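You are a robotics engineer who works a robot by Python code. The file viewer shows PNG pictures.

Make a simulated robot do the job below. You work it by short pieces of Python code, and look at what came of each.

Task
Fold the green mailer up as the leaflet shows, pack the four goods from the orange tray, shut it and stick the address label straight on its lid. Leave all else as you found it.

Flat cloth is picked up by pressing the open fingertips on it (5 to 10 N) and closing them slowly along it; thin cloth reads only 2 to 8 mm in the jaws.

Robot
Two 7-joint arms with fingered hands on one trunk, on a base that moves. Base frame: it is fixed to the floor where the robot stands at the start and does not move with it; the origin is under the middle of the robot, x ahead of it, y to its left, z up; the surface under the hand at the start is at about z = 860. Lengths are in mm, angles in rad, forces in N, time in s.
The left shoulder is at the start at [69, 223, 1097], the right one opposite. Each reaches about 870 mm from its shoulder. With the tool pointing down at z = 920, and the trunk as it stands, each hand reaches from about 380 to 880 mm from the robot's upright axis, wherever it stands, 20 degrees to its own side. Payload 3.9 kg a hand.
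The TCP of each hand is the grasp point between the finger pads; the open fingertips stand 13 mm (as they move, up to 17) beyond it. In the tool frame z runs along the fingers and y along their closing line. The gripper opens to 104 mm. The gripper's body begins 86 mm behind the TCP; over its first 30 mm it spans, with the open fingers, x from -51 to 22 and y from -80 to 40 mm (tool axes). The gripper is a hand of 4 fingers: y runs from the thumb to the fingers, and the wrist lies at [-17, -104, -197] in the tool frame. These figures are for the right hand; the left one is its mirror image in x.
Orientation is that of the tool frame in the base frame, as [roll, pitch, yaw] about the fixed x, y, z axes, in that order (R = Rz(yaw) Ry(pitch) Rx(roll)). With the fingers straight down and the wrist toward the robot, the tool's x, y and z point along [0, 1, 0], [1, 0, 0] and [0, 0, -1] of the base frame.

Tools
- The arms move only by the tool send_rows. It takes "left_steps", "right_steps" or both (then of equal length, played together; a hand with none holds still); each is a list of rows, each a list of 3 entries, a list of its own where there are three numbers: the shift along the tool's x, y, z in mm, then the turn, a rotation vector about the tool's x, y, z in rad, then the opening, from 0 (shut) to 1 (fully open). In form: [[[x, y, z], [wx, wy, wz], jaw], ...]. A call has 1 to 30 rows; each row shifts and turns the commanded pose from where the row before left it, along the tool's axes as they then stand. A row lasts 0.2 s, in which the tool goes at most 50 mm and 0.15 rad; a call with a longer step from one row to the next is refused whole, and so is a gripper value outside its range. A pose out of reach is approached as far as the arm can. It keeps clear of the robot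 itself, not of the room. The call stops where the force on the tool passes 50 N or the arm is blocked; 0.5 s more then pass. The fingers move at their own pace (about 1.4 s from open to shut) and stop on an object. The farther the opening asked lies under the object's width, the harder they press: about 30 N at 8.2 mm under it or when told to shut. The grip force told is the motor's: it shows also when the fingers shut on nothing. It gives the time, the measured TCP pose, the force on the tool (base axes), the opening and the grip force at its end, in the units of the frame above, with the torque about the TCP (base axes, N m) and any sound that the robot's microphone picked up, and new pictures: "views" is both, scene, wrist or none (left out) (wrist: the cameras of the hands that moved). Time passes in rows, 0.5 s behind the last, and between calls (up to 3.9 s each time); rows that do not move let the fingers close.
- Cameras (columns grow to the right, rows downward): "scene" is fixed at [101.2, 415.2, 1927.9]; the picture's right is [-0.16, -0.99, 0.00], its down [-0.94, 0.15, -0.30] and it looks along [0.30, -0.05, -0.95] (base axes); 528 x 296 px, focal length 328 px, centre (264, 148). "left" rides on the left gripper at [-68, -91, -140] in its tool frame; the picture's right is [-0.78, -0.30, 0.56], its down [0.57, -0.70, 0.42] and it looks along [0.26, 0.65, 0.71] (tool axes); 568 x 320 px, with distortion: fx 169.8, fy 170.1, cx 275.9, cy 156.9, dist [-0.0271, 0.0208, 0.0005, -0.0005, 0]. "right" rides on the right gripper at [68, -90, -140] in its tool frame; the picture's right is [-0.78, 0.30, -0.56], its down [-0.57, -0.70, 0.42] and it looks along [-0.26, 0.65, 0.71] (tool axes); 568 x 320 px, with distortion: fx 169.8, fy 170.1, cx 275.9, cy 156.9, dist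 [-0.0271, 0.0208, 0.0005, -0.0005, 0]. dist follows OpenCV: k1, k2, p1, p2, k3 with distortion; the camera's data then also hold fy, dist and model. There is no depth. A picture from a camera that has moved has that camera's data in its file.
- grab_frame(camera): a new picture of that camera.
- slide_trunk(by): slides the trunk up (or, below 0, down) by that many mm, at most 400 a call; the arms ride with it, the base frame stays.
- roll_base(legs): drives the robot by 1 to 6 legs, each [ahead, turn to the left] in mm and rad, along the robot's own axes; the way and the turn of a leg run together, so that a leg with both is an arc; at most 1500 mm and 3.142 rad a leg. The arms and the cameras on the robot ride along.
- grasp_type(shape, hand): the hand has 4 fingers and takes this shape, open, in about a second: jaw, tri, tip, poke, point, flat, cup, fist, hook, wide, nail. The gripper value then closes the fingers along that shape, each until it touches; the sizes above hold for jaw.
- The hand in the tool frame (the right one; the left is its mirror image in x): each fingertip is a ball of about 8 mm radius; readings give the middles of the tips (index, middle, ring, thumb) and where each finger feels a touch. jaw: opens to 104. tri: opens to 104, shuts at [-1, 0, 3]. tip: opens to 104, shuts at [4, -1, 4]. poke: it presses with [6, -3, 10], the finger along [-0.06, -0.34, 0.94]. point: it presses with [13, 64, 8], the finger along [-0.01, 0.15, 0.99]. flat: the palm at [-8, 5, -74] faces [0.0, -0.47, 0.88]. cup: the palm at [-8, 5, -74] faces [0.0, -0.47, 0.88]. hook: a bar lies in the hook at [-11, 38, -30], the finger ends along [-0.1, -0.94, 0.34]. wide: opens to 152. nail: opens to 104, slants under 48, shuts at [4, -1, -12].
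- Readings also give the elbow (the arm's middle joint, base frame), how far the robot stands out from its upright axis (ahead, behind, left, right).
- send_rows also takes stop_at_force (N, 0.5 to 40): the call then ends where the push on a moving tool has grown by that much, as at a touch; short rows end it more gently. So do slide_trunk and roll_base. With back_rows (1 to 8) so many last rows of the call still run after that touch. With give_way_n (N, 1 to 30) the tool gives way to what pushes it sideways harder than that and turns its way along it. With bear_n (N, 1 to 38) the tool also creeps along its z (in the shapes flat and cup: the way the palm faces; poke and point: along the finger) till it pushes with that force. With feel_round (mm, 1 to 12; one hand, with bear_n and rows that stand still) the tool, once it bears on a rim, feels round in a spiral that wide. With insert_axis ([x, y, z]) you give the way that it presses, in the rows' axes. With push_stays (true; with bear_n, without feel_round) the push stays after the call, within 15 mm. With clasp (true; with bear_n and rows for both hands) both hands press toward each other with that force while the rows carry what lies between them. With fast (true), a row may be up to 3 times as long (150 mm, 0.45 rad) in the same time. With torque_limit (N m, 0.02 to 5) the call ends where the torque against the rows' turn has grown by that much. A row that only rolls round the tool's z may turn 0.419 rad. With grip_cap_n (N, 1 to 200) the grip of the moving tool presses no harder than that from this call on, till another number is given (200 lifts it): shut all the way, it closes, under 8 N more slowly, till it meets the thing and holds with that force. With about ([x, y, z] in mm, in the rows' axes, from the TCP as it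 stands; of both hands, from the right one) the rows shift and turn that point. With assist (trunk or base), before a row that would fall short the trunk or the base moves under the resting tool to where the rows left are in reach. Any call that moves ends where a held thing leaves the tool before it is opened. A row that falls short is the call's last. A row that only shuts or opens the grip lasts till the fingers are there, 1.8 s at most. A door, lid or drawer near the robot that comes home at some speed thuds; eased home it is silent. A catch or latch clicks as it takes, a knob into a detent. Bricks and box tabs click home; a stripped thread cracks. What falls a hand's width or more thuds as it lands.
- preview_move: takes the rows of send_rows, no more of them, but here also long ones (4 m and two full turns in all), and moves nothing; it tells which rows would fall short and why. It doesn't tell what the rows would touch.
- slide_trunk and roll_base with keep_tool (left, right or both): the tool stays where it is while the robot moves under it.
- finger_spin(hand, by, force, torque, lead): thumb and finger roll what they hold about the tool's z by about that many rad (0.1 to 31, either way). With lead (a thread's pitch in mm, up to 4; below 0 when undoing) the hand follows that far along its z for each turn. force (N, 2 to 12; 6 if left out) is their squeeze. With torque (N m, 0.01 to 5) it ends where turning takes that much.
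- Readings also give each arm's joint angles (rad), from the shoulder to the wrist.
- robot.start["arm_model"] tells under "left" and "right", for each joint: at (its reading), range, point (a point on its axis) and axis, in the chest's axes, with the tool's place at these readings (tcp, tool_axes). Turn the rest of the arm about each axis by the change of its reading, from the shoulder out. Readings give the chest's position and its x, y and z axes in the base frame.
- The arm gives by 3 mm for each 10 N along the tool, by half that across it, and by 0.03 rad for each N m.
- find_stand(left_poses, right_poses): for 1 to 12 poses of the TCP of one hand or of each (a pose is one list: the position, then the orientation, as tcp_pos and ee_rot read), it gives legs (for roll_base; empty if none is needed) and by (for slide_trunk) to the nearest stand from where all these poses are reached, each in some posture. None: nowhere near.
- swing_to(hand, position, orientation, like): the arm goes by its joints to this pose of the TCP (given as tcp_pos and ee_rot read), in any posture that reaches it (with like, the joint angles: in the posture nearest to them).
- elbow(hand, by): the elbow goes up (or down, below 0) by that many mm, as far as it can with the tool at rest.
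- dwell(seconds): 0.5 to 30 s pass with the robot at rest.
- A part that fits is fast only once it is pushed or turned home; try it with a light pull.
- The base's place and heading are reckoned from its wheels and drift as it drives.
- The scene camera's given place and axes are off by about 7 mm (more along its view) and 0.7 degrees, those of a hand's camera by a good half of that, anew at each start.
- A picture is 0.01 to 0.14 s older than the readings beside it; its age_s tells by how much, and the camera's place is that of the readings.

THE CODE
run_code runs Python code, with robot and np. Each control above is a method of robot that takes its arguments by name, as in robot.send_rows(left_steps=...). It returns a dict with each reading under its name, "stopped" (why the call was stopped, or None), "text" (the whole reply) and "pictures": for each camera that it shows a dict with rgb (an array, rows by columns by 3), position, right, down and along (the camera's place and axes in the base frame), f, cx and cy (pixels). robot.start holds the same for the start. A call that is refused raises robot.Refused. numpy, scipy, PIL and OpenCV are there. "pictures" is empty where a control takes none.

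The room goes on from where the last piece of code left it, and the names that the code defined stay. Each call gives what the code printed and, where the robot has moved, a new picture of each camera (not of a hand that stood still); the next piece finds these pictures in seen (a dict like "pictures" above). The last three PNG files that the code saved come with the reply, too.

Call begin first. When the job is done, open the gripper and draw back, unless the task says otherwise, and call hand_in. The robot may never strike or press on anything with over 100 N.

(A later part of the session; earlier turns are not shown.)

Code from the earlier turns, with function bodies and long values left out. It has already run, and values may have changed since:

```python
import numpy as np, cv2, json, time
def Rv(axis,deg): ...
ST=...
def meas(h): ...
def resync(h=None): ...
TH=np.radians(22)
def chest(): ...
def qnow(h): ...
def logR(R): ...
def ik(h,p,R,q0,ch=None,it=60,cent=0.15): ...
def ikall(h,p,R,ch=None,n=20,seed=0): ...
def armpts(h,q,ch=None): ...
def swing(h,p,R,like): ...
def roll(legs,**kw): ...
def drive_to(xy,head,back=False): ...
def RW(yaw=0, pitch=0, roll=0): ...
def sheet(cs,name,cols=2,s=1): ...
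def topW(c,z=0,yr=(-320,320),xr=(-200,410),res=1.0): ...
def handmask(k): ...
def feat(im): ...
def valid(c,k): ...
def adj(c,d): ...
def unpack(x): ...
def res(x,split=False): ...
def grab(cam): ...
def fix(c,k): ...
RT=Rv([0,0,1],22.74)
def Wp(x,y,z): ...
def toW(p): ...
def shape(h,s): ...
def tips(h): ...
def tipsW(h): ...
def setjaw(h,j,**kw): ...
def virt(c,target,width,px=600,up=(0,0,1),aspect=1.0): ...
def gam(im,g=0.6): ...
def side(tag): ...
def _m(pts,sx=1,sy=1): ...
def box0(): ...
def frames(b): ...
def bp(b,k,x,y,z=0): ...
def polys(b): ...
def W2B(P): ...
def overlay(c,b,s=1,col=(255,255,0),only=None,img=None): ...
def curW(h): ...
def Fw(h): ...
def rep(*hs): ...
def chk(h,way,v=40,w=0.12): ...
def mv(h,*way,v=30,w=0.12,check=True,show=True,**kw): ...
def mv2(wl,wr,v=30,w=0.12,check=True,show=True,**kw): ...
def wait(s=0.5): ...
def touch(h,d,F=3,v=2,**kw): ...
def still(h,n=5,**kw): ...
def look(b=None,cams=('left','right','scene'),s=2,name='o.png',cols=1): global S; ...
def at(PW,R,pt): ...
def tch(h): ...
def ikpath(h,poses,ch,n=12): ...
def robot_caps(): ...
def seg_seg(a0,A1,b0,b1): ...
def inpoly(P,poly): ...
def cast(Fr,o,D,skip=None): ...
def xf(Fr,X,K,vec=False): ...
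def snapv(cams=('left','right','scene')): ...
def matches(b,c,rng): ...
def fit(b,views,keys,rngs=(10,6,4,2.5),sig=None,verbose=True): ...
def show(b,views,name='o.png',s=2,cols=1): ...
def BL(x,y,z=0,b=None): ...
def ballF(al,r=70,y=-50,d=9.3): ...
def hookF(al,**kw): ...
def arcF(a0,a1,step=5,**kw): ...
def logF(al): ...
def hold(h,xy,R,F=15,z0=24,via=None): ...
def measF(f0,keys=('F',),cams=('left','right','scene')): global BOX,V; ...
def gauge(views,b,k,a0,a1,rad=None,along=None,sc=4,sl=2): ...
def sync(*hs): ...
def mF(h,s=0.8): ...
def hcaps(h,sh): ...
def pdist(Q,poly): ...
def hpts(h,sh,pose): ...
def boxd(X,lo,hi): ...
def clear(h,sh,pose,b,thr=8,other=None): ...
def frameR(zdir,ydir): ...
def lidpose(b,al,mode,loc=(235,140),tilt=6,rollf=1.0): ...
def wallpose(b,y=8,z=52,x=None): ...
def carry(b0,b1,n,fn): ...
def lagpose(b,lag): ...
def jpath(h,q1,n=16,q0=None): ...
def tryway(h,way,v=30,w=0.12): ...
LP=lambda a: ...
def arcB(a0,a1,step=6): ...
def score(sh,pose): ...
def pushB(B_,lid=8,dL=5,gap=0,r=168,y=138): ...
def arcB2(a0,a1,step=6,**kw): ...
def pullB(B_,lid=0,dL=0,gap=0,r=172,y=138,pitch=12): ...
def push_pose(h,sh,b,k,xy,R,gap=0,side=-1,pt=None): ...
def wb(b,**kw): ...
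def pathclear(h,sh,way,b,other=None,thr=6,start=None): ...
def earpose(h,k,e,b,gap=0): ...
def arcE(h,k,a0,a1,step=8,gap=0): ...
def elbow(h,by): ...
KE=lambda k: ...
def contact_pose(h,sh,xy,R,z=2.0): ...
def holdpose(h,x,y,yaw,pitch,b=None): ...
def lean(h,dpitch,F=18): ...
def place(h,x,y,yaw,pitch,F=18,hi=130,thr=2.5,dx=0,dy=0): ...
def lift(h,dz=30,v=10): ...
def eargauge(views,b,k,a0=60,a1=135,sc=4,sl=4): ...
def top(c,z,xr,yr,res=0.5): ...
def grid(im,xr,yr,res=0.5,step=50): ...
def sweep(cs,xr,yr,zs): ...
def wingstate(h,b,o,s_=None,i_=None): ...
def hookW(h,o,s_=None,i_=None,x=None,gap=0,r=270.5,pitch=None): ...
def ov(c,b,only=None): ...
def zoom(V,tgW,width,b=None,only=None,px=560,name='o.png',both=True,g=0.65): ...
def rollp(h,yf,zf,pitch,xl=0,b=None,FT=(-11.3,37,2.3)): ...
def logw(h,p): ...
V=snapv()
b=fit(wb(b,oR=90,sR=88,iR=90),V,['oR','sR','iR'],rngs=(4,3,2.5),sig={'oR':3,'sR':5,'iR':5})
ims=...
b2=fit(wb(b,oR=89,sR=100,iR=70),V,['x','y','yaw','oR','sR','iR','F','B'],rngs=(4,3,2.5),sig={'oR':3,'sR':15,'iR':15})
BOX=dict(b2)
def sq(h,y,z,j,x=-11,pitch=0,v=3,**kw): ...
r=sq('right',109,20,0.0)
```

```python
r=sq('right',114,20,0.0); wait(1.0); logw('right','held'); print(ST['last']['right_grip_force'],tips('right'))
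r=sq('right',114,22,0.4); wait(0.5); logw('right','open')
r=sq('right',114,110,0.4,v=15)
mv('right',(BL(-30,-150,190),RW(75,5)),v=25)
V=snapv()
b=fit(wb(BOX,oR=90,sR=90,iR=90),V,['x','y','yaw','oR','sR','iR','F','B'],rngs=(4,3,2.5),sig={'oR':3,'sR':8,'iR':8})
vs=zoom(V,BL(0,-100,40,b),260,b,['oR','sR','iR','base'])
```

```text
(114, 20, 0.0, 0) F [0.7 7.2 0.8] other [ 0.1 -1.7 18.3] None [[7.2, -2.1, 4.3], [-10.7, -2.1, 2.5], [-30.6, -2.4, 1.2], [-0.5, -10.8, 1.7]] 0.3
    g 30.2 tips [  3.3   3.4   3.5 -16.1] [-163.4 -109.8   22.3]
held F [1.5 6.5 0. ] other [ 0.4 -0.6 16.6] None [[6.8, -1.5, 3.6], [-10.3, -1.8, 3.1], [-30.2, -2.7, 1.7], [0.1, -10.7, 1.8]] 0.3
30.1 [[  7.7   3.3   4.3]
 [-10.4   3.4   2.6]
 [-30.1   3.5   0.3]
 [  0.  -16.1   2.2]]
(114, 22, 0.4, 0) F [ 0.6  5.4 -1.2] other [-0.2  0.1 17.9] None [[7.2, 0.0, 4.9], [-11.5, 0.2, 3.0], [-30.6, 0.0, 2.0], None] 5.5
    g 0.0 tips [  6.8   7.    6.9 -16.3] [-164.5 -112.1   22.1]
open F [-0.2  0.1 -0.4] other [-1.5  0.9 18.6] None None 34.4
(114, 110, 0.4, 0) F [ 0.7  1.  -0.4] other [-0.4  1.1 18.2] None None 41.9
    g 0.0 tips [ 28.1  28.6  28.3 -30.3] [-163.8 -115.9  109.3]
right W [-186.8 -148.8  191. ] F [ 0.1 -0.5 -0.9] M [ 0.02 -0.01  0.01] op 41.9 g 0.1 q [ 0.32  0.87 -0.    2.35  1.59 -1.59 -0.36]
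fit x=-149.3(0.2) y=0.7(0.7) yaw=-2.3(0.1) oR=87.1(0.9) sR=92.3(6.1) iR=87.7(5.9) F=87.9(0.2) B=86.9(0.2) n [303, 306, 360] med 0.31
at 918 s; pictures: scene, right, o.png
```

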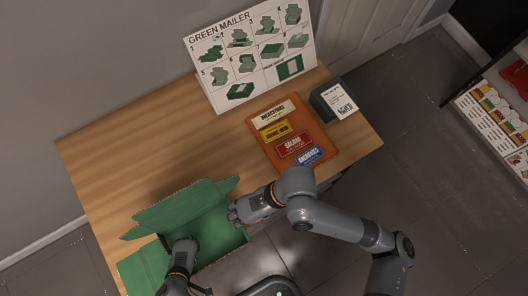

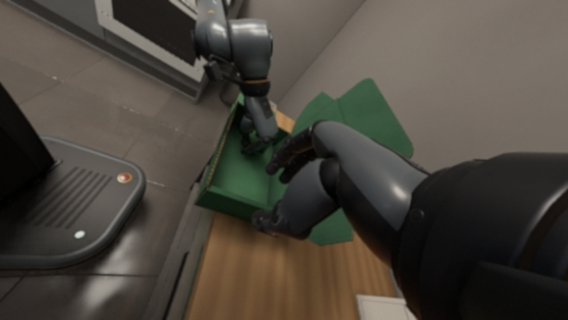

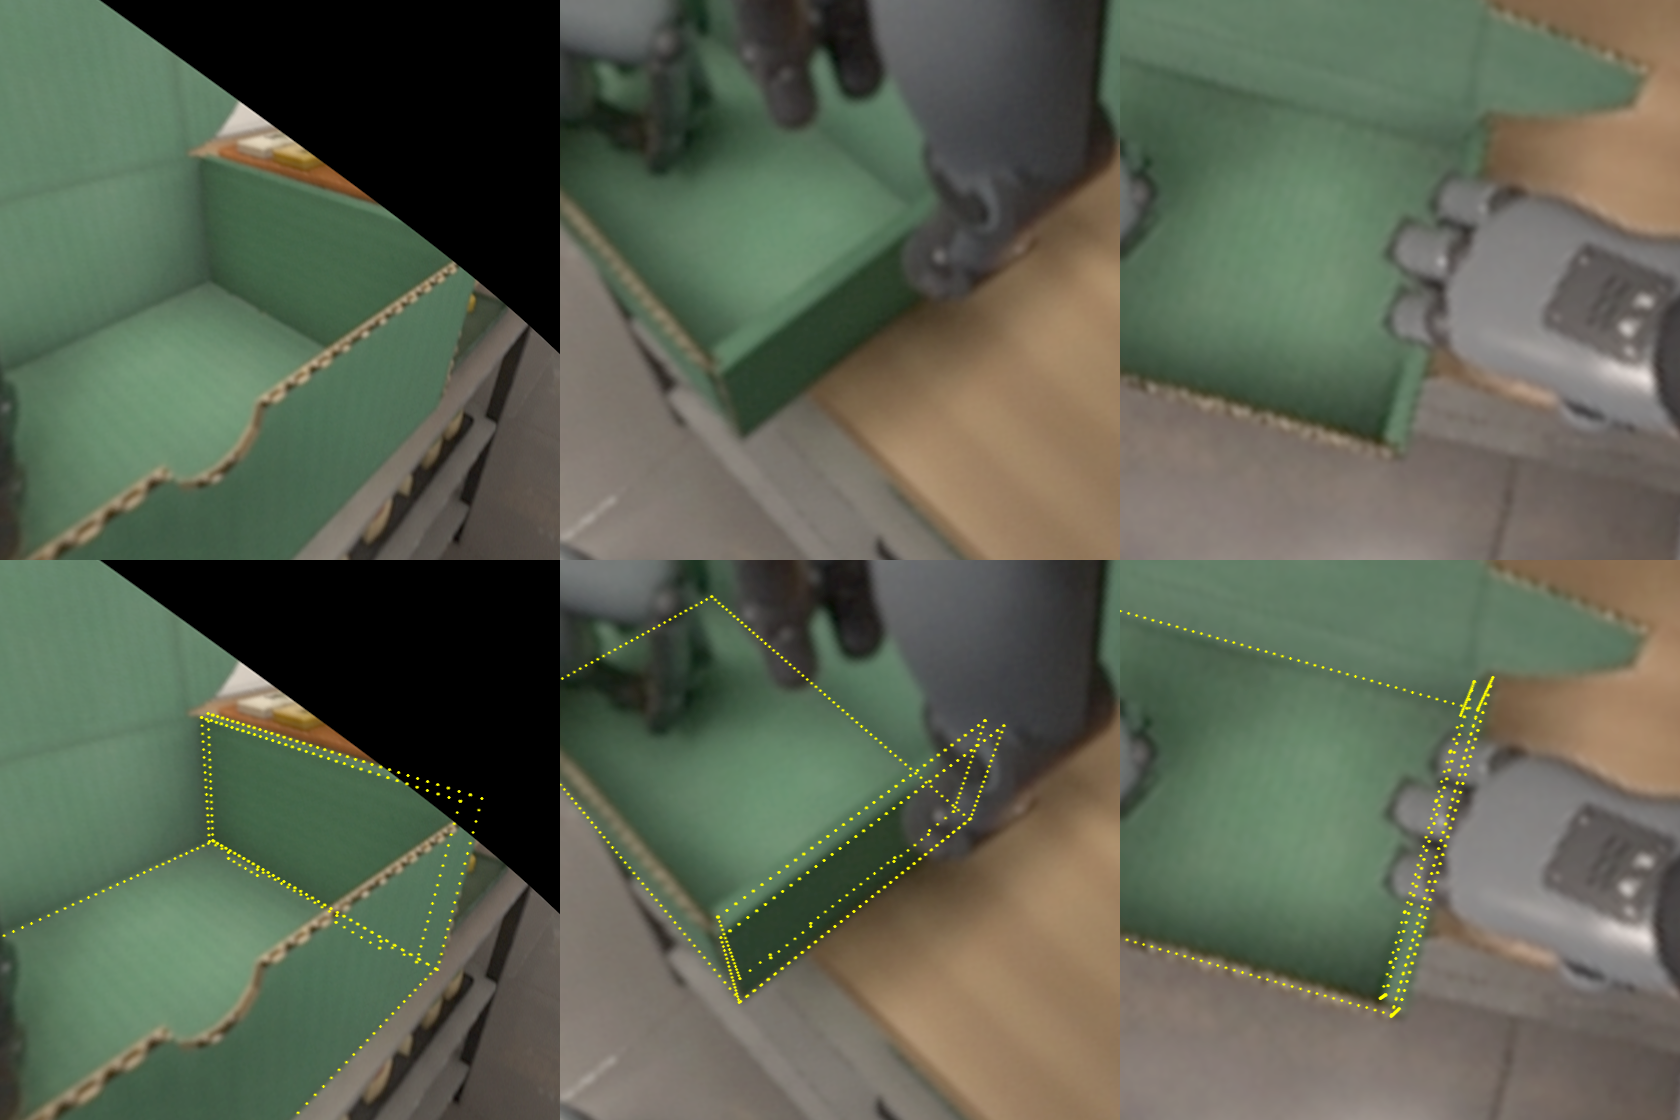

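```python
BOX=wb(b,oR=88.5,sR=91,iR=90,y=-0.5)
for o in (0,15,30,45,60,75,90):
    ps,bb=hookW('left',o); print(o,ps[0].round(),(RT.T@ps[1])[:,2].round(2),(RT.T@ps[1])[:,1].round(2),[round(bb[k],1) for k in ('oL','sL','iL')],clear('left','nail',ps,bb,5))
print(TH,np.degrees(TH))
```

```text
0 [-199.  238.   -5.] [-0.   -0.48 -0.87] [-0.   -0.87  0.48] [0, 0.0, 0.0] {'iL': (-0.2, 'th3'), 'table': (1.8, 'th2')}
15 [-199.  232.   44.] [-0.   -0.42 -0.91] [-0.01 -0.91  0.42] [15, 5.2, 4.5] {'iL': (-0.2, 'th3')}
30 [-196.  214.   82.] [-0.   -0.37 -0.93] [-0.01 -0.93  0.37] [30, 7, 6] {'iL': (-0.2, 'th3')}
45 [-191.  188.  112.] [-0.   -0.34 -0.94] [-0.01 -0.94  0.34] [45, 7, 6] {'iL': (-0.3, 'th3')}
60 [-187.  155.  134.] [-0.   -0.3  -0.95] [-0.01 -0.95  0.3 ] [60, 7, 6] {'iL': (-0.3, 'th3')}
75 [-184.  118.  146.] [-0.   -0.27 -0.96] [-0.01 -0.96  0.27] [75, 7, 6] {'iL': (-0.3, 'th3')}
90 [-186.   78.  149.] [-0.   -0.24 -0.97] [-0.01 -0.97  0.24] [90, 7, 6] {'iL': (-0.3, 'th3')}
0.3839724354387525 22.0
at 918 s; pictures: none, as the robot has not moved
```

```python
lift('left',30); p,R=curW('left')
way=[(p+[0,0,100],R),(np.array([-185,150,190.]),RW(-55,8))]
print(pathclear('left','jaw0',way,BOX,thr=6),tryway('left',way))
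mv('left',*way,v=25)
def sidepose(h,b,z=45,x=-11,y=114.3):
    s=1 if h=='left' else -1
    return (BL(x,s*y,z,b),RW(b['yaw']-s*90,0))
mv('right',sidepose('right',BOX,125),v=25); sync('right')
mv('right',sidepose('right',BOX,45),v=12)
r=setjaw('right',0.0,grip_cap_n=16); wait(1); rep('right'); print(tips('right'))
```

```text
{} left hand would fall short: row 7, 8 (row 7: joint 4, 6 at its end (1 is at the shoulder); short by 14.0 mm and 0.052 rad; another posture of the arm reaches the last pos
Traceback (most recent call last):
  File "code132", line 4, in <module>
    mv('left',*way,v=25)
    ~~^^^^^^^^^^^^^^^^^^
RuntimeError: left hand would fall short: row 8, 9 (row 8: joint 4, 6 at its end (1 is at the shoulder); short by 21.0 mm and 0.07 rad; another posture of the arm reaches the last pose; with assist the robot looks for a place from which the rows are in reach)
at 920 s; pictures: scene, left
```

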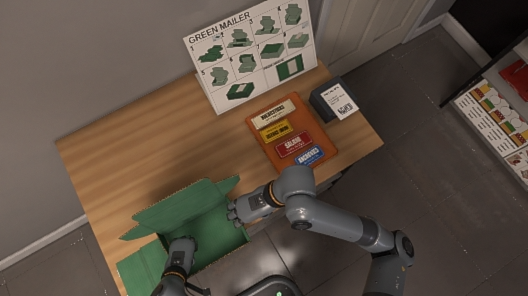

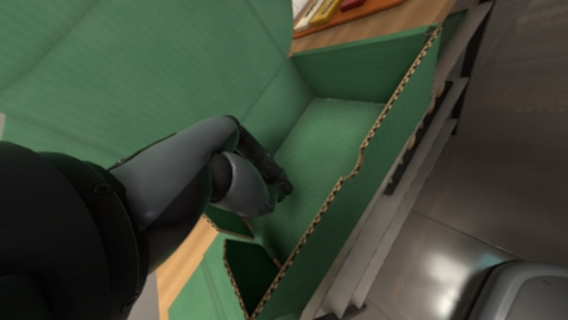

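```python
p,R=curW('left'); print(p)
for w_ in ([(p+[0,0,85],RW(-40,8)),(np.array([-170,150,150.]),RW(-80,15))],[(p+[0,0,85],RW(-35,8)),(np.array([-160,120,140.]),RW(-70,12)),(np.array([-170,230,130.]),RW(-88,20))]):
    print(pathclear('left','jaw0',w_,BOX,thr=6),tryway('left',w_))
way=w_
mv('left',*way,v=25)
```

```text
[-160.277   43.816   44.2  ]
{} ok
{} ok
left W [-169.6  232.7  126.8] F [-0.   1.2 -0.5] M [-0.03  0.06 -0.05] op 0.0 g 29.8 q [ 0.02  0.94  0.18  2.12  1.94 -1.48 -0.94]
at 923 s; pictures: scene, left
```

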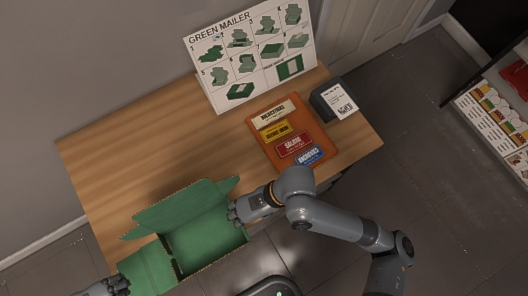

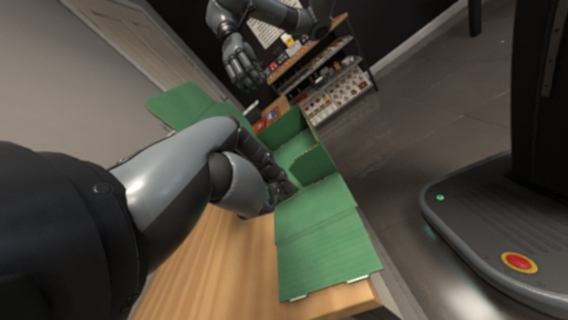

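```python
def sidepose(h,b,z=45,x=-11,y=114.3):
    s=1 if h=='left' else -1
    return (BL(x,s*y,z,b),RW(b['yaw']-s*90,0))
mv('right',sidepose('right',BOX,125),v=25); sync('right')
mv('right',sidepose('right',BOX,45),v=12)
r=setjaw('right',0.0,grip_cap_n=16); wait(1); rep('right'); print(tips('right'))
resync('right'); p,R=curW('right')
mv('right',(p+[3,0,0],Rv([0,0,1],3.5)@R),v=2,w=0.012,check=False)
V=snapv()
b=fit(wb(BOX,x=BOX['x']-3,yaw=BOX['yaw']+3),V,['x','y','yaw'],rngs=(10,6,4,2.5))
show(b,V,s=1,cols=2)
```

```text
right W [-164.3 -112.7  124.7] F [0.2 0.3 0.2] M [-0.02 -0.    0.  ] op 41.9 g 0.1 q [ 0.44  0.81 -0.3   2.2   1.49 -1.58 -0.56]
right W [-165.2 -114.1   45.2] F [-0.4  0.3  1.2] M [-0.   -0.05  0.02] op 41.9 g 0.1 q [ 0.32  0.79 -0.4   2.15  1.36 -1.46 -0.68]
right W [-165.  -114.    45.4] F [-0.2  0.7  0.6] M [ 0.   -0.02  0.03] op 5.1 g 16.2 q [ 0.32  0.79 -0.4   2.14  1.36 -1.46 -0.69]
  >> right_touch: [[8.0, 2.7, 2.6], [-11.4, 1.8, 3.5], [-29.7, 2.2, 0.2], [-0.1, -6.5, 2.5]]
[[  7.2   8.4   3.2]
 [-10.3   8.3   3.6]
 [-30.3   7.2   0.2]
 [  0.1 -13.7   2.7]]
right W [-162.5 -113.1   43.5] F [-0.6 -0.6  0. ] M [-0.01  0.03  0.05] op 5.4 g 15.8 q [ 0.36  0.78 -0.41  2.11  1.4  -1.48 -0.75]
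  >> right_touch: [[8.4, 2.4, 2.3], [-11.3, 1.8, 2.9], [-29.2, -0.7, -0.1], [0.4, -7.1, 2.0]]
fit x=-144.6(0.4) y=-1.6(0.6) yaw=-3.3(0.2) n [373, 273, 401] med 0.45
at 932 s; pictures: scene, right, o.png
```

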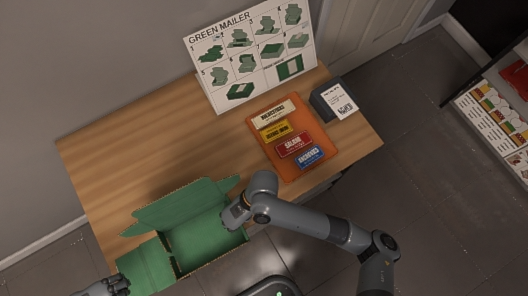

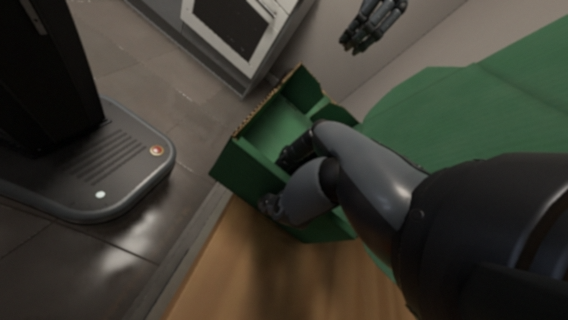

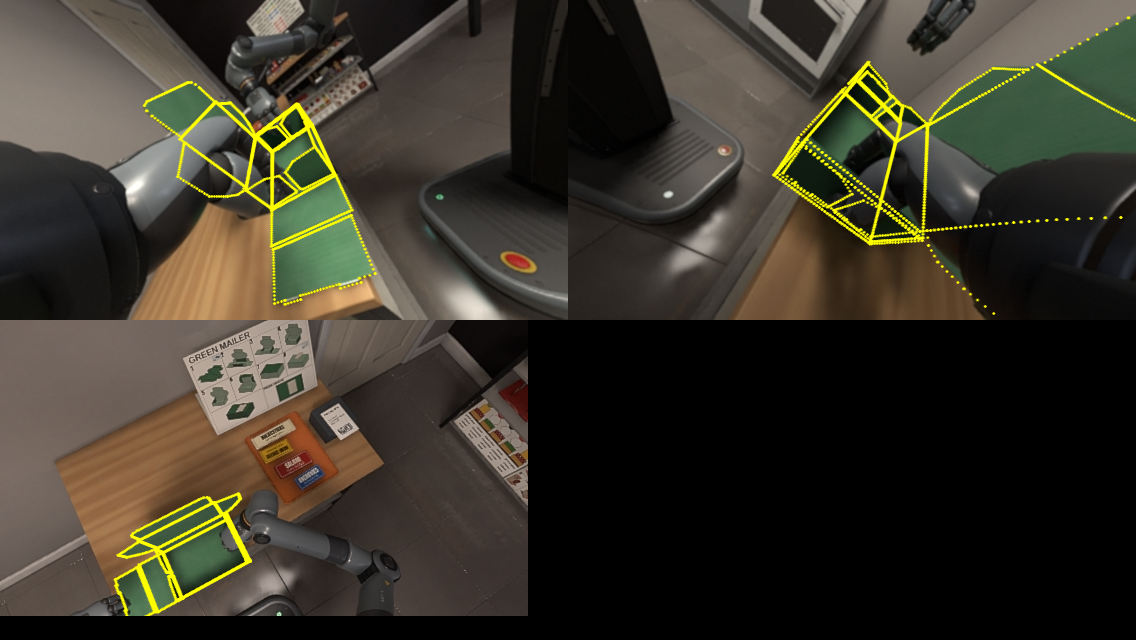

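```python
BOX=dict(b)
for k in range(3):
    p,R=curW('right')
    mv('right',(p+[-1,0,0],Rv([0,0,1],3.5)@R),v=2,w=0.012,check=False,show=False)
    V=snapv()
    b=fit(wb(b,yaw=b['yaw']+1),V,['x','y','yaw'],rngs=(10,6,4,2.5))
    if b['yaw']>0.3: break
rep('right'); BOX=dict(b)
print(BL(-71,270,0),BL(-76,0,0))
show(b,V,s=1,cols=2)
```

```text
fit x=-147.0(0.5) y=-1.9(0.5) yaw=-2.1(0.2) n [368, 251, 399] med 0.55
fit x=-155.4(0.3) y=0.3(0.5) yaw=1.9(0.1) n [363, 279, 373] med 0.50
right W [-164.1 -114.2   44.2] F [0.4 0.2 0.3] M [-0.    0.02  0.  ] op 5.4 g 15.8 q [ 0.39  0.78 -0.43  2.07  1.46 -1.53 -0.84]
  >> right_touch: [[8.1, 4.2, 2.9], [-10.5, 2.0, 2.8], [-28.8, 0.4, -0.9], [0.5, -6.8, 1.6]]
[-235.257  267.77     0.   ] [-231.348   -2.248    0.   ]
at 935 s; pictures: scene, right, o.png
```

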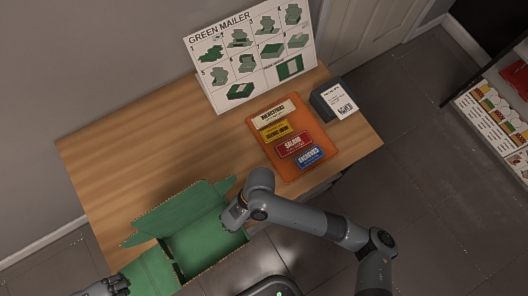

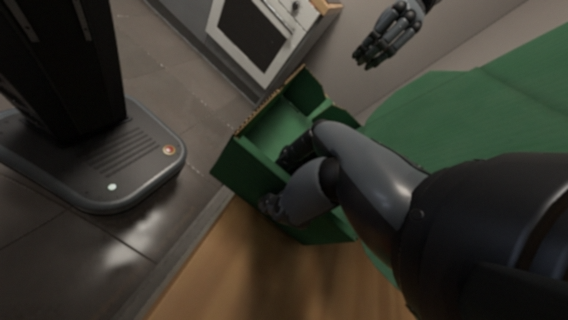

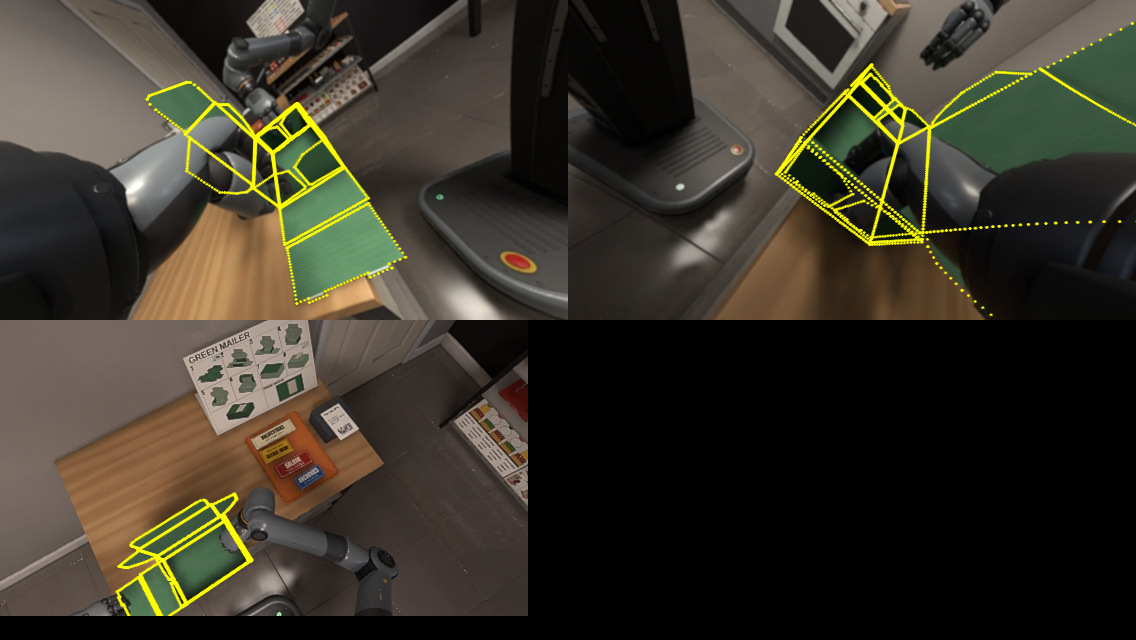

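```python
setjaw('right',0.4,grip_cap_n=30); wait(0.6); resync('right')
p,R=curW('right'); mv('right',(p+[0,0,85],R),v=20)
setjaw('right',0.0); wait(0.8)
V=snapv(); BOX=fit(BOX,V,['x','y','yaw','F','B','eFL','eBL'],rngs=(4,3,2.5),sig={'eFL':3,'eBL':3})
for yaw,pitch in ((28,4),(28,8),(35,6),(28,12)):
    ps=holdpose('right',-12,-45,yaw,pitch); print(yaw,pitch,ps[0].round(),clear('right','jaw0',ps,BOX,10),tryway('right',[(ps[0]+[0,0,120],ps[1]),ps]))
```

```text
right W [-164.5 -114.   127.5] F [ 0.3 -0.1 -0.5] M [-0.    0.02  0.02] op 41.6 g 0.1 q [ 0.5   0.8  -0.31  2.13  1.6  -1.65 -0.71]
fit x=-156.8(0.7) y=0.2(0.5) yaw=2.0(0.2) F=91.2(0.7) B=86.9(0.2) eFL=91.6(2.7) eBL=91.4(2.7) n [409, 303, 354] med 0.43
28 4 [-167.  -45.   14.] {'base': (-0.2, 'idx3'), 'table': (3.0, 'idx3')} ok
28 8 [-167.  -45.   13.] {'base': (-0.2, 'idx3'), 'table': (3.0, 'idx3')} ok
35 6 [-167.  -45.   14.] {'base': (-0.2, 'idx3'), 'table': (3.0, 'idx3')} ok
28 12 [-167.  -45.   13.] {'base': (-0.2, 'th3'), 'F': (8.8, 'th1'), 'table': (3.0, 'th3')} ok
at 942 s; pictures: scene, right
```

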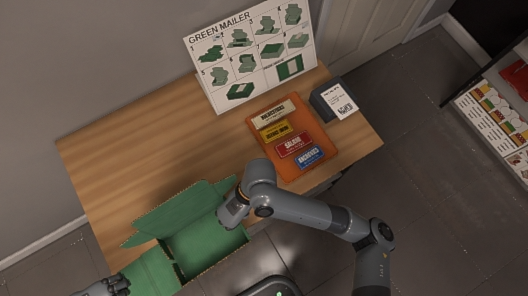

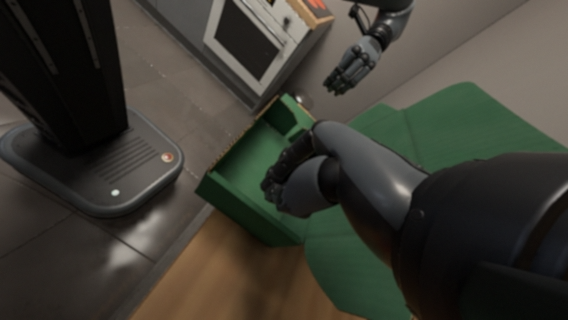

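```python
place('right',-12,-45,30,6,F=18,hi=115)
HR=('right','jaw0',curW('right'))
setjaw('left',1.0); shape('left','nail'); print(ST['jaw'],tips('left'),ST['last']['left_opening'])
V=snapv(); b=fit(BOX,V,['x','y','yaw','F','B','eFL','eBL'],rngs=(4,3,2.5),sig={'eFL':3,'eBL':3})
show(b,V[:2],s=2)
```

```text
right W [-166.   -43.6   14. ] F [-2.2 -3.9 17.9] M [0.07 0.06 0.  ] op 0.0 g 30.1 q [ 0.14  0.69 -0.78  2.31  0.25 -1.15  0.49]
{'left': 1.0, 'right': 0.0} [[-11.7  57.8   2.4]
 [ 11.4  -3.2 -42.2]
 [ 30.1  -7.  -51.3]
 [ -0.2 -60.9   1. ]] 97.1
fit x=-154.9(0.3) y=-0.5(0.5) yaw=1.8(0.2) F=88.0(0.4) B=87.3(0.2) eFL=91.0(1.8) eBL=91.3(1.1) n [300, 301, 373] med 0.42
at 957 s; pictures: scene, right, left, o.png
```

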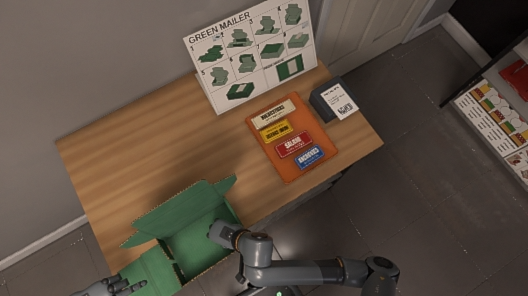

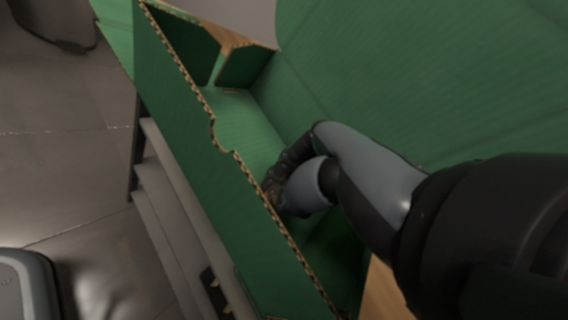

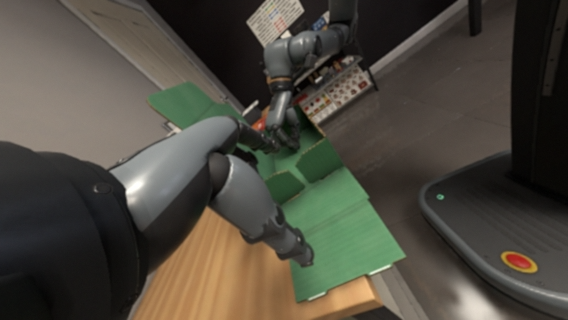

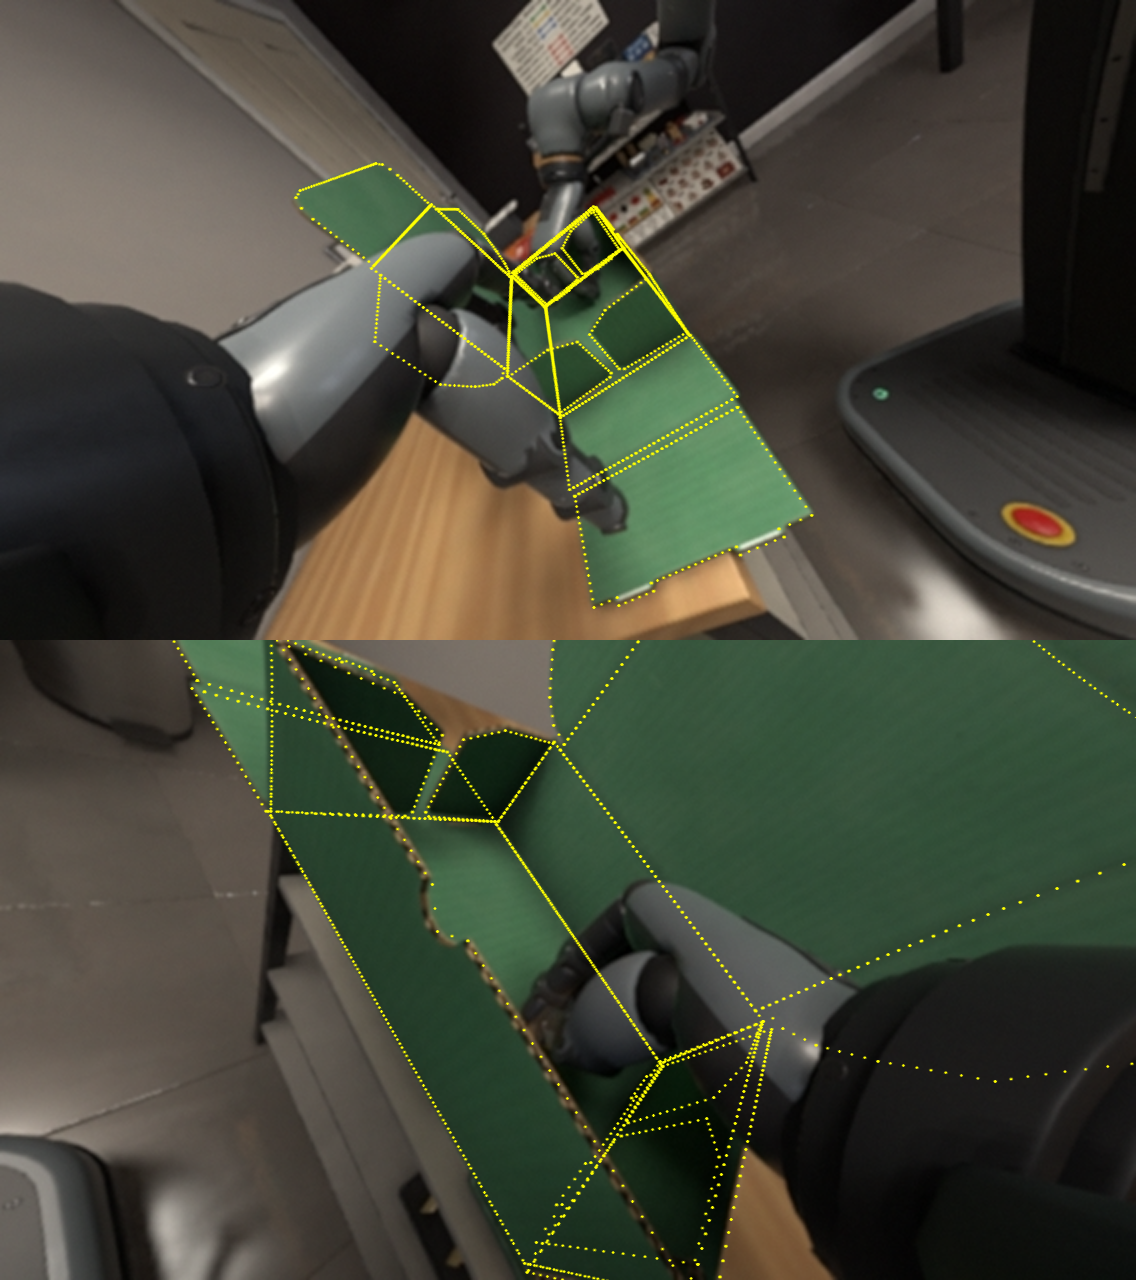

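```python
BOX=dict(b)
setjaw('left',0.44); wait(0.8); print(tips('left'),ST['last']['left_opening'])
XH=-55
p0,bb=hookW('left',0,gap=3)
Ry=Rv([0,0,1],BOX['yaw'])
pre=[(p0[0]+Ry@[0,42,90],p0[1]),(p0[0]+Ry@[0,42,0],p0[1]),p0]
print([w_[0].round() for w_ in pre],pathclear('left','nail',pre,BOX,other=HR,thr=8))
way=pre+[hookW('left',o)[0] for o in range(0,91,10)]+[hookW('left',90,s_,6)[0] for s_ in (20,35,50)]
print(tryway('left',way))
for s_ in (7,20,35,50):
    ps,bb=hookW('left',90,s_,6); print(s_,ps[0].round(),clear('left','nail',ps,bb,8,HR))
```

```text
[[ -9.6  30.5 -12.1]
 [ 10.6  -3.  -46.2]
 [ 29.9  -6.7 -54.5]
 [ -1.  -31.5 -13.3]] 45.9
[array([-219.,  276.,   82.]), array([-219.,  276.,   -8.]), array([-217.,  234.,   -8.])] {'iL': (2.5, 'th2', [-217.0, 234.0, -8.0])}
ok
7 [-197.   75.  149.] {'iL': (-0.3, 'th3')}
20 [-197.   58.  145.] {'iL': (-0.3, 'th3')}
35 [-196.   41.  137.] {'iL': (-0.3, 'th3')}
50 [-196.   26.  124.] {'iL': (-0.2, 'th3')}
at 961 s; pictures: scene, left
```

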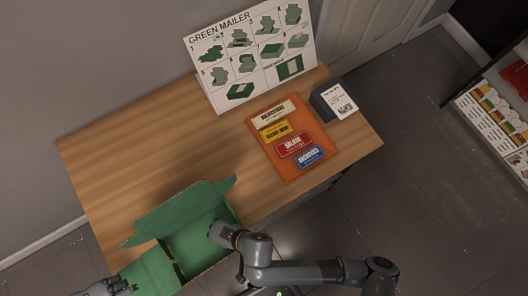

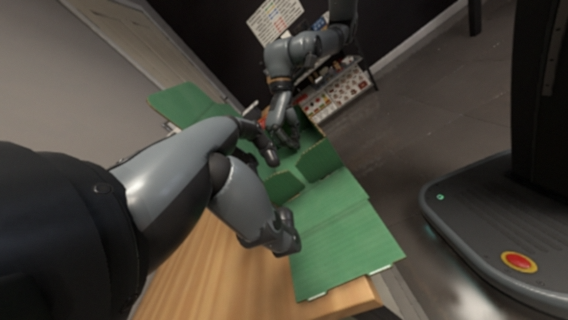

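```python
mv('left',pre[0],v=25,show=False); sync('left'); mv('left',pre[1],v=12); mv('left',pre[2],v=6); logw('left','under')
for o in (5,10,20):
    mv('left',hookW('left',o)[0],v=6,show=False,check=False); logw('left',o)
V=snapv(); b=fit(wingstate('left',BOX,20),V,['oL','sL','iL'],rngs=(5,3,2.5),sig={'oL':5,'sL':4,'iL':4})
show(b,V[:2],s=2)
```

```text
left W [-221.7  274.7   -8.6] F [ 0.4  0.6 -0.1] M [ 0.01 -0.03  0.  ] op 46.1 g 0.0 q [-0.26  0.74  0.19  1.94  1.92 -1.5  -1.37]
left W [-219.   232.9   -8.8] F [ 0.3 -0.  -0.2] M [ 0.01 -0.02  0.03] op 46.1 g 0.0 q [-0.25  0.71  0.12  2.01  1.85 -1.43 -1.31]
under F [ 0.3 -0.  -0.2] other [-1.8 -3.6 16.9] None None 46.1
5 F [-0.2 -0.1 -0.3] other [-2.9 -3.5 16.7] None [None, None, None, [-1.4, -27.0, -19.7]] 46.3
10 F [ 0.4  0.  -1.2] other [-1.6 -3.8 18. ] None [None, None, None, [0.0, -26.0, -19.2]] 45.3
20 F [-0.1  0.4 -0.1] other [-1.6 -3.7 17.4] None [None, None, None, [0.2, -25.0, -17.4]] 45.9
fit oL=19.7(0.8) sL=7.7(5.9) iL=5.6(5.6) n [286, 302, 383] med 0.50
at 971 s; pictures: scene, left, o.png
```

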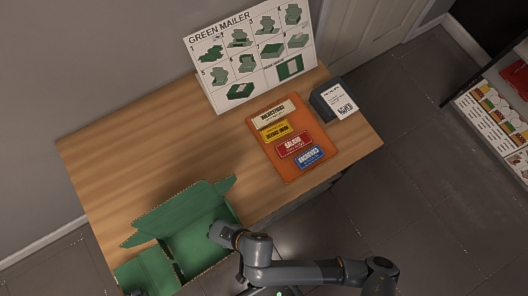

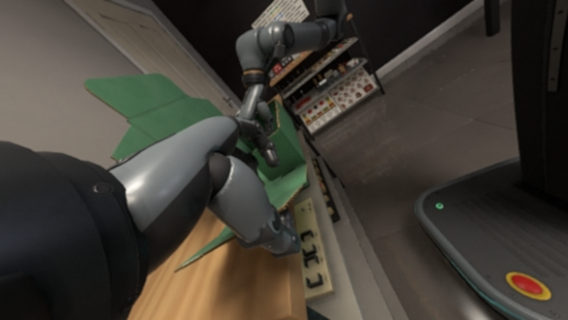

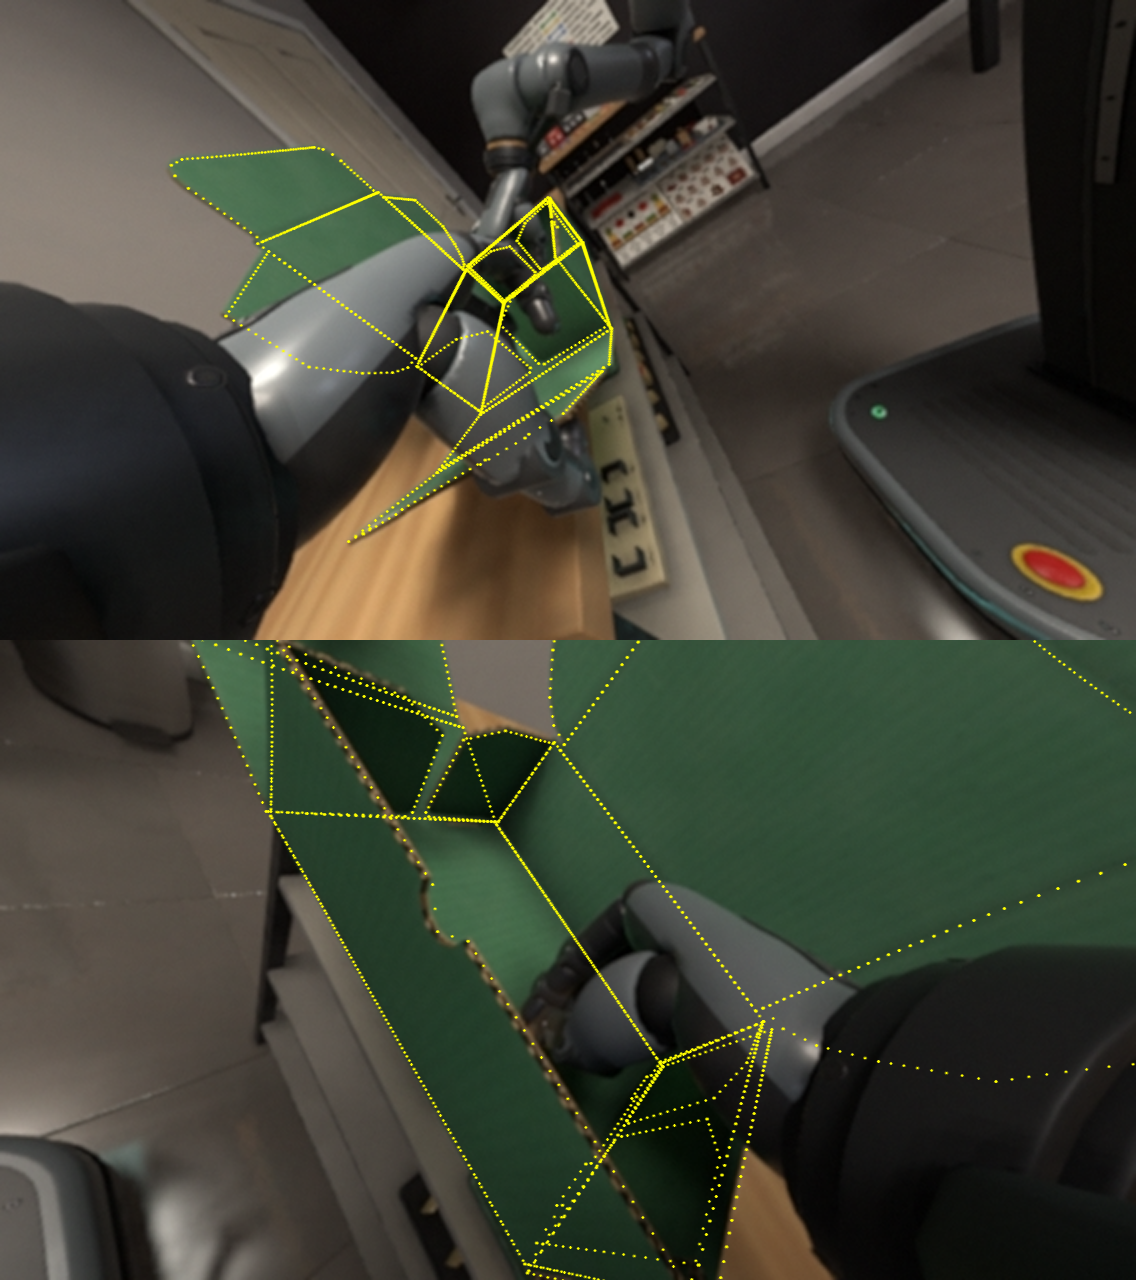

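```python
for o in (30,40,50,60,70,80,90):
    mv('left',hookW('left',o)[0],v=8,show=False,check=False); logw('left',o)
for s_ in (20,35,46):
    mv('left',hookW('left',90,s_,6)[0],v=8,show=False,check=False); logw('left',s_)
V=snapv(); b=fit(wingstate('left',BOX,90,46,6),V,['oL','sL','iL'],rngs=(5,3,2.5),sig={'oL':5,'sL':6,'iL':4})
vs=zoom(V,BL(0,100,80,b),330,b,['oL','sL','iL'])
```

```text
30 F [-0.3 -0.1 -0.8] other [-1.7 -3.2 17.3] None [None, None, None, [-0.6, -24.9, -16.5]] 45.8
40 F [-0.3  0.6 -0.3] other [-2.3 -4.4 17. ] None [None, None, None, [0.1, -24.2, -14.9]] 45.5
50 F [ 0.5  1.1 -0.9] other [-0.7 -3.8 16.9] None [None, None, None, [-0.7, -24.0, -13.8]] 46.0
60 F [ 1.1  0.7 -0.3] other [-1.5 -3.8 16.2] None [None, None, None, [-1.0, -24.0, -12.4]] 45.4
70 F [ 0.2 -0.1  0.5] other [-0.8 -3.  17.2] None [None, None, None, [-1.1, -23.9, -12.2]] 46.2
80 F [-0.7  0.6  0.3] other [-2.1 -2.6 18.4] None [None, None, None, [3.4, -25.2, -5.4]] 45.4
90 F [0.9 2.4 1. ] other [-1.1 -3.7 16.4] None [None, None, None, [4.3, -25.1, -5.3]] 45.4
20 F [-1.2  1.5  0.1] other [-1.4 -4.1 16.3] None [None, None, None, [4.4, -24.9, -5.4]] 45.8
35 F [1.1 2.4 1.1] other [-1.7 -3.3 16.1] None [None, None, None, [-5.0, -27.3, -3.6]] 46.3
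46 F [-0.4  1.6  2.1] other [-0.8 -3.9 16. ] None [None, None, None, [-6.3, -25.5, -3.9]] 45.5
fit oL=87.9(0.5) sL=50.1(9.8) iL=7.5(10.7) n [190, 299, 358] med 0.52
at 982 s; pictures: scene, left, o.png
```

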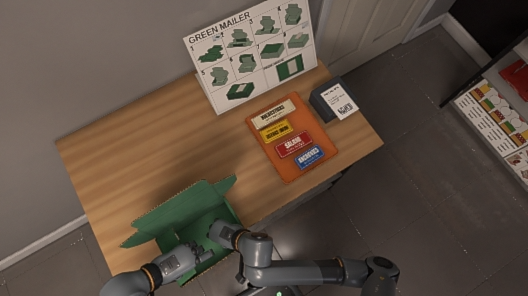

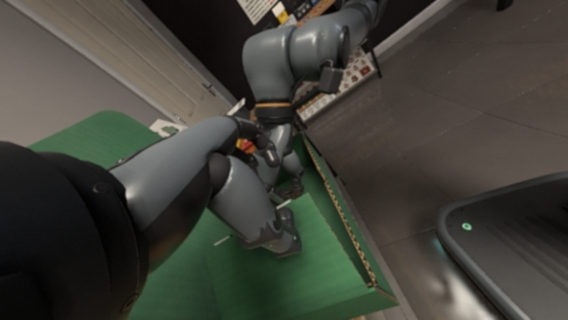

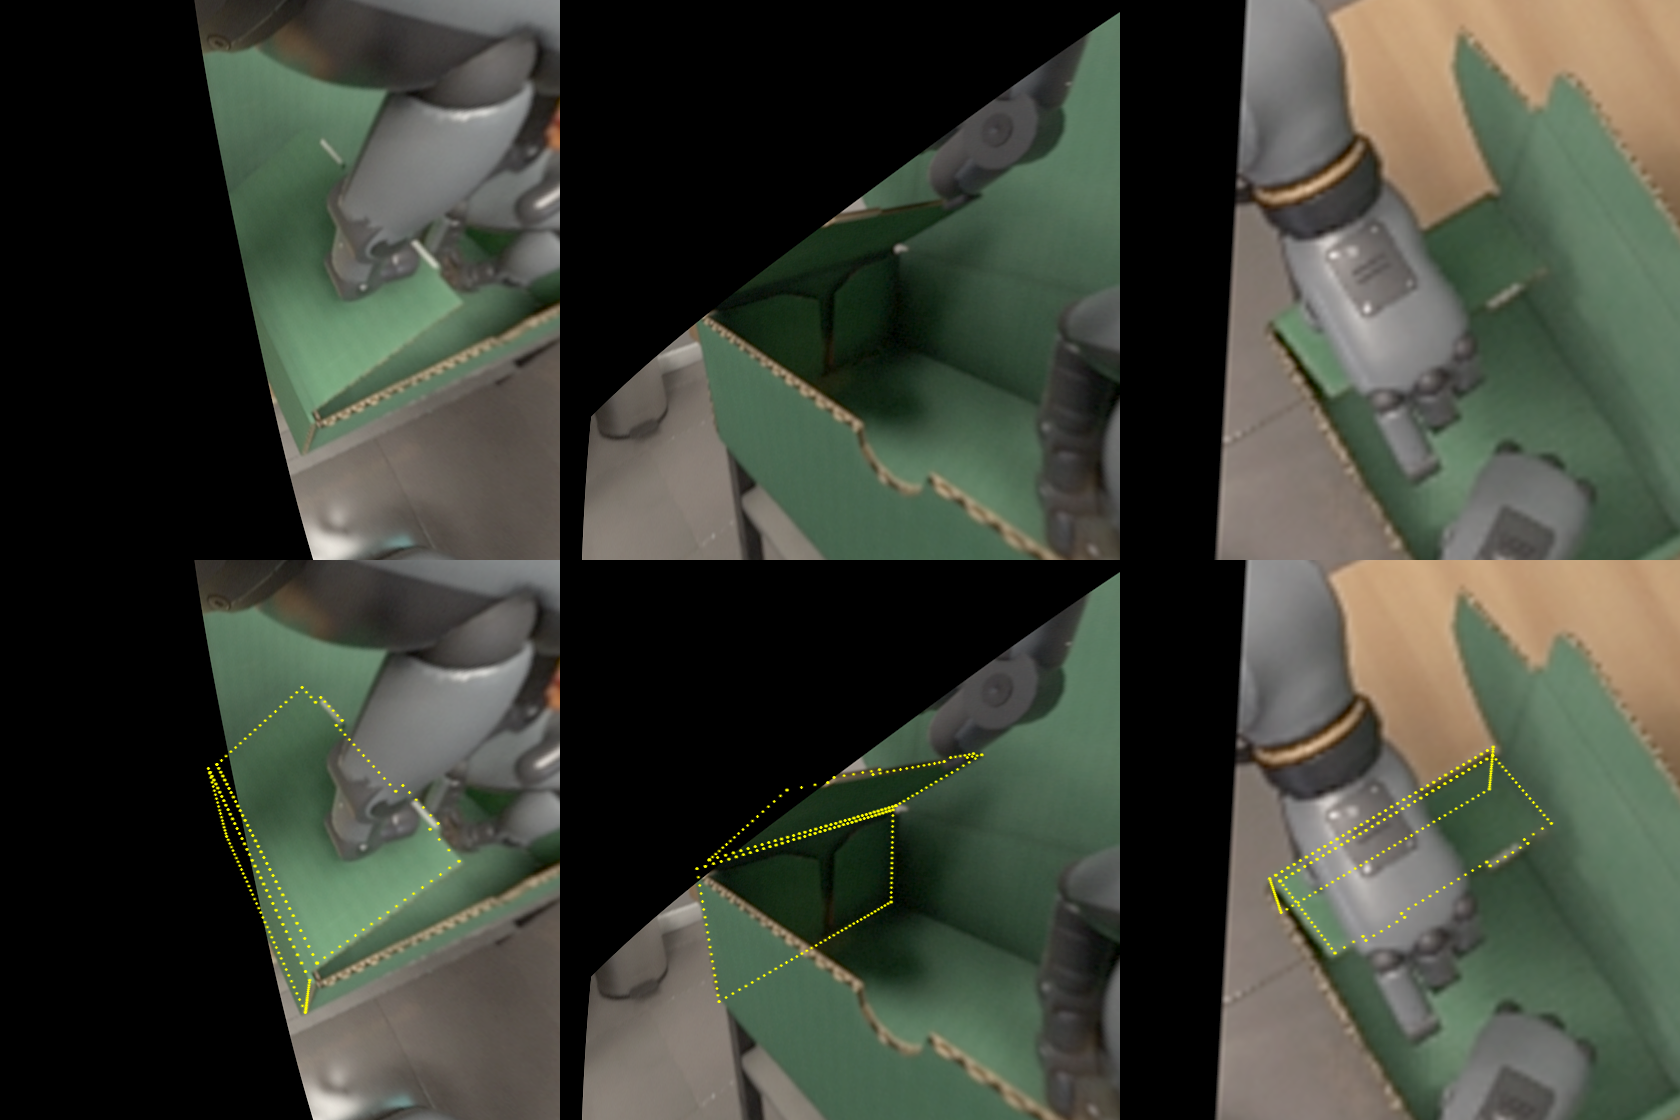

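```python
way=[hookW('left',88,30,4)[0],hookW('left',72,26,3)[0],hookW('left',56,24,2,gap=5)[0]]
p,R=way[-1]; way+=[(p+[0,6,50],R),(p+[25,70,60],RW(-88,25))]
print(tryway('left',way))
mv('left',*way,v=10)
setjaw('left',0.2); wait(0.5); shape('left','jaw'); print(ST['jaw']); setjaw('left',0.4); wait(1); setjaw('left',0.57); wait(1); print(tips('left'),ST['last']['left_opening'])
V=snapv(); b=fit(wb(BOX,oL=56,sL=24,iL=2),V,['oL','sL','iL'],rngs=(5,3,2.5),sig={'oL':5,'sL':5,'iL':2})
vs=zoom(V,BL(0,140,80,b),330,b,['oL','sL','iL'])
```

```text
ok
left W [-181.4  219.5  192.4] F [ 0.1 -0.  -0.1] M [ 0.01  0.01 -0.01] op 46.2 g 0.0 q [ 0.06  0.89  0.3   2.18  2.03 -1.52 -0.8 ]
{'left': 1.0, 'right': 0.0}
[[-10.   36.7   4.4]
 [ 10.5  37.1   4.5]
 [ 32.3  37.3  -0.4]
 [  0.2 -38.7   2.6]] 58.4
fit oL=60.6(1.6) sL=23.1(5.1) iL=1.9(3.7) n [219, 287, 378] med 0.45
at 995 s; pictures: scene, left, o.png
```

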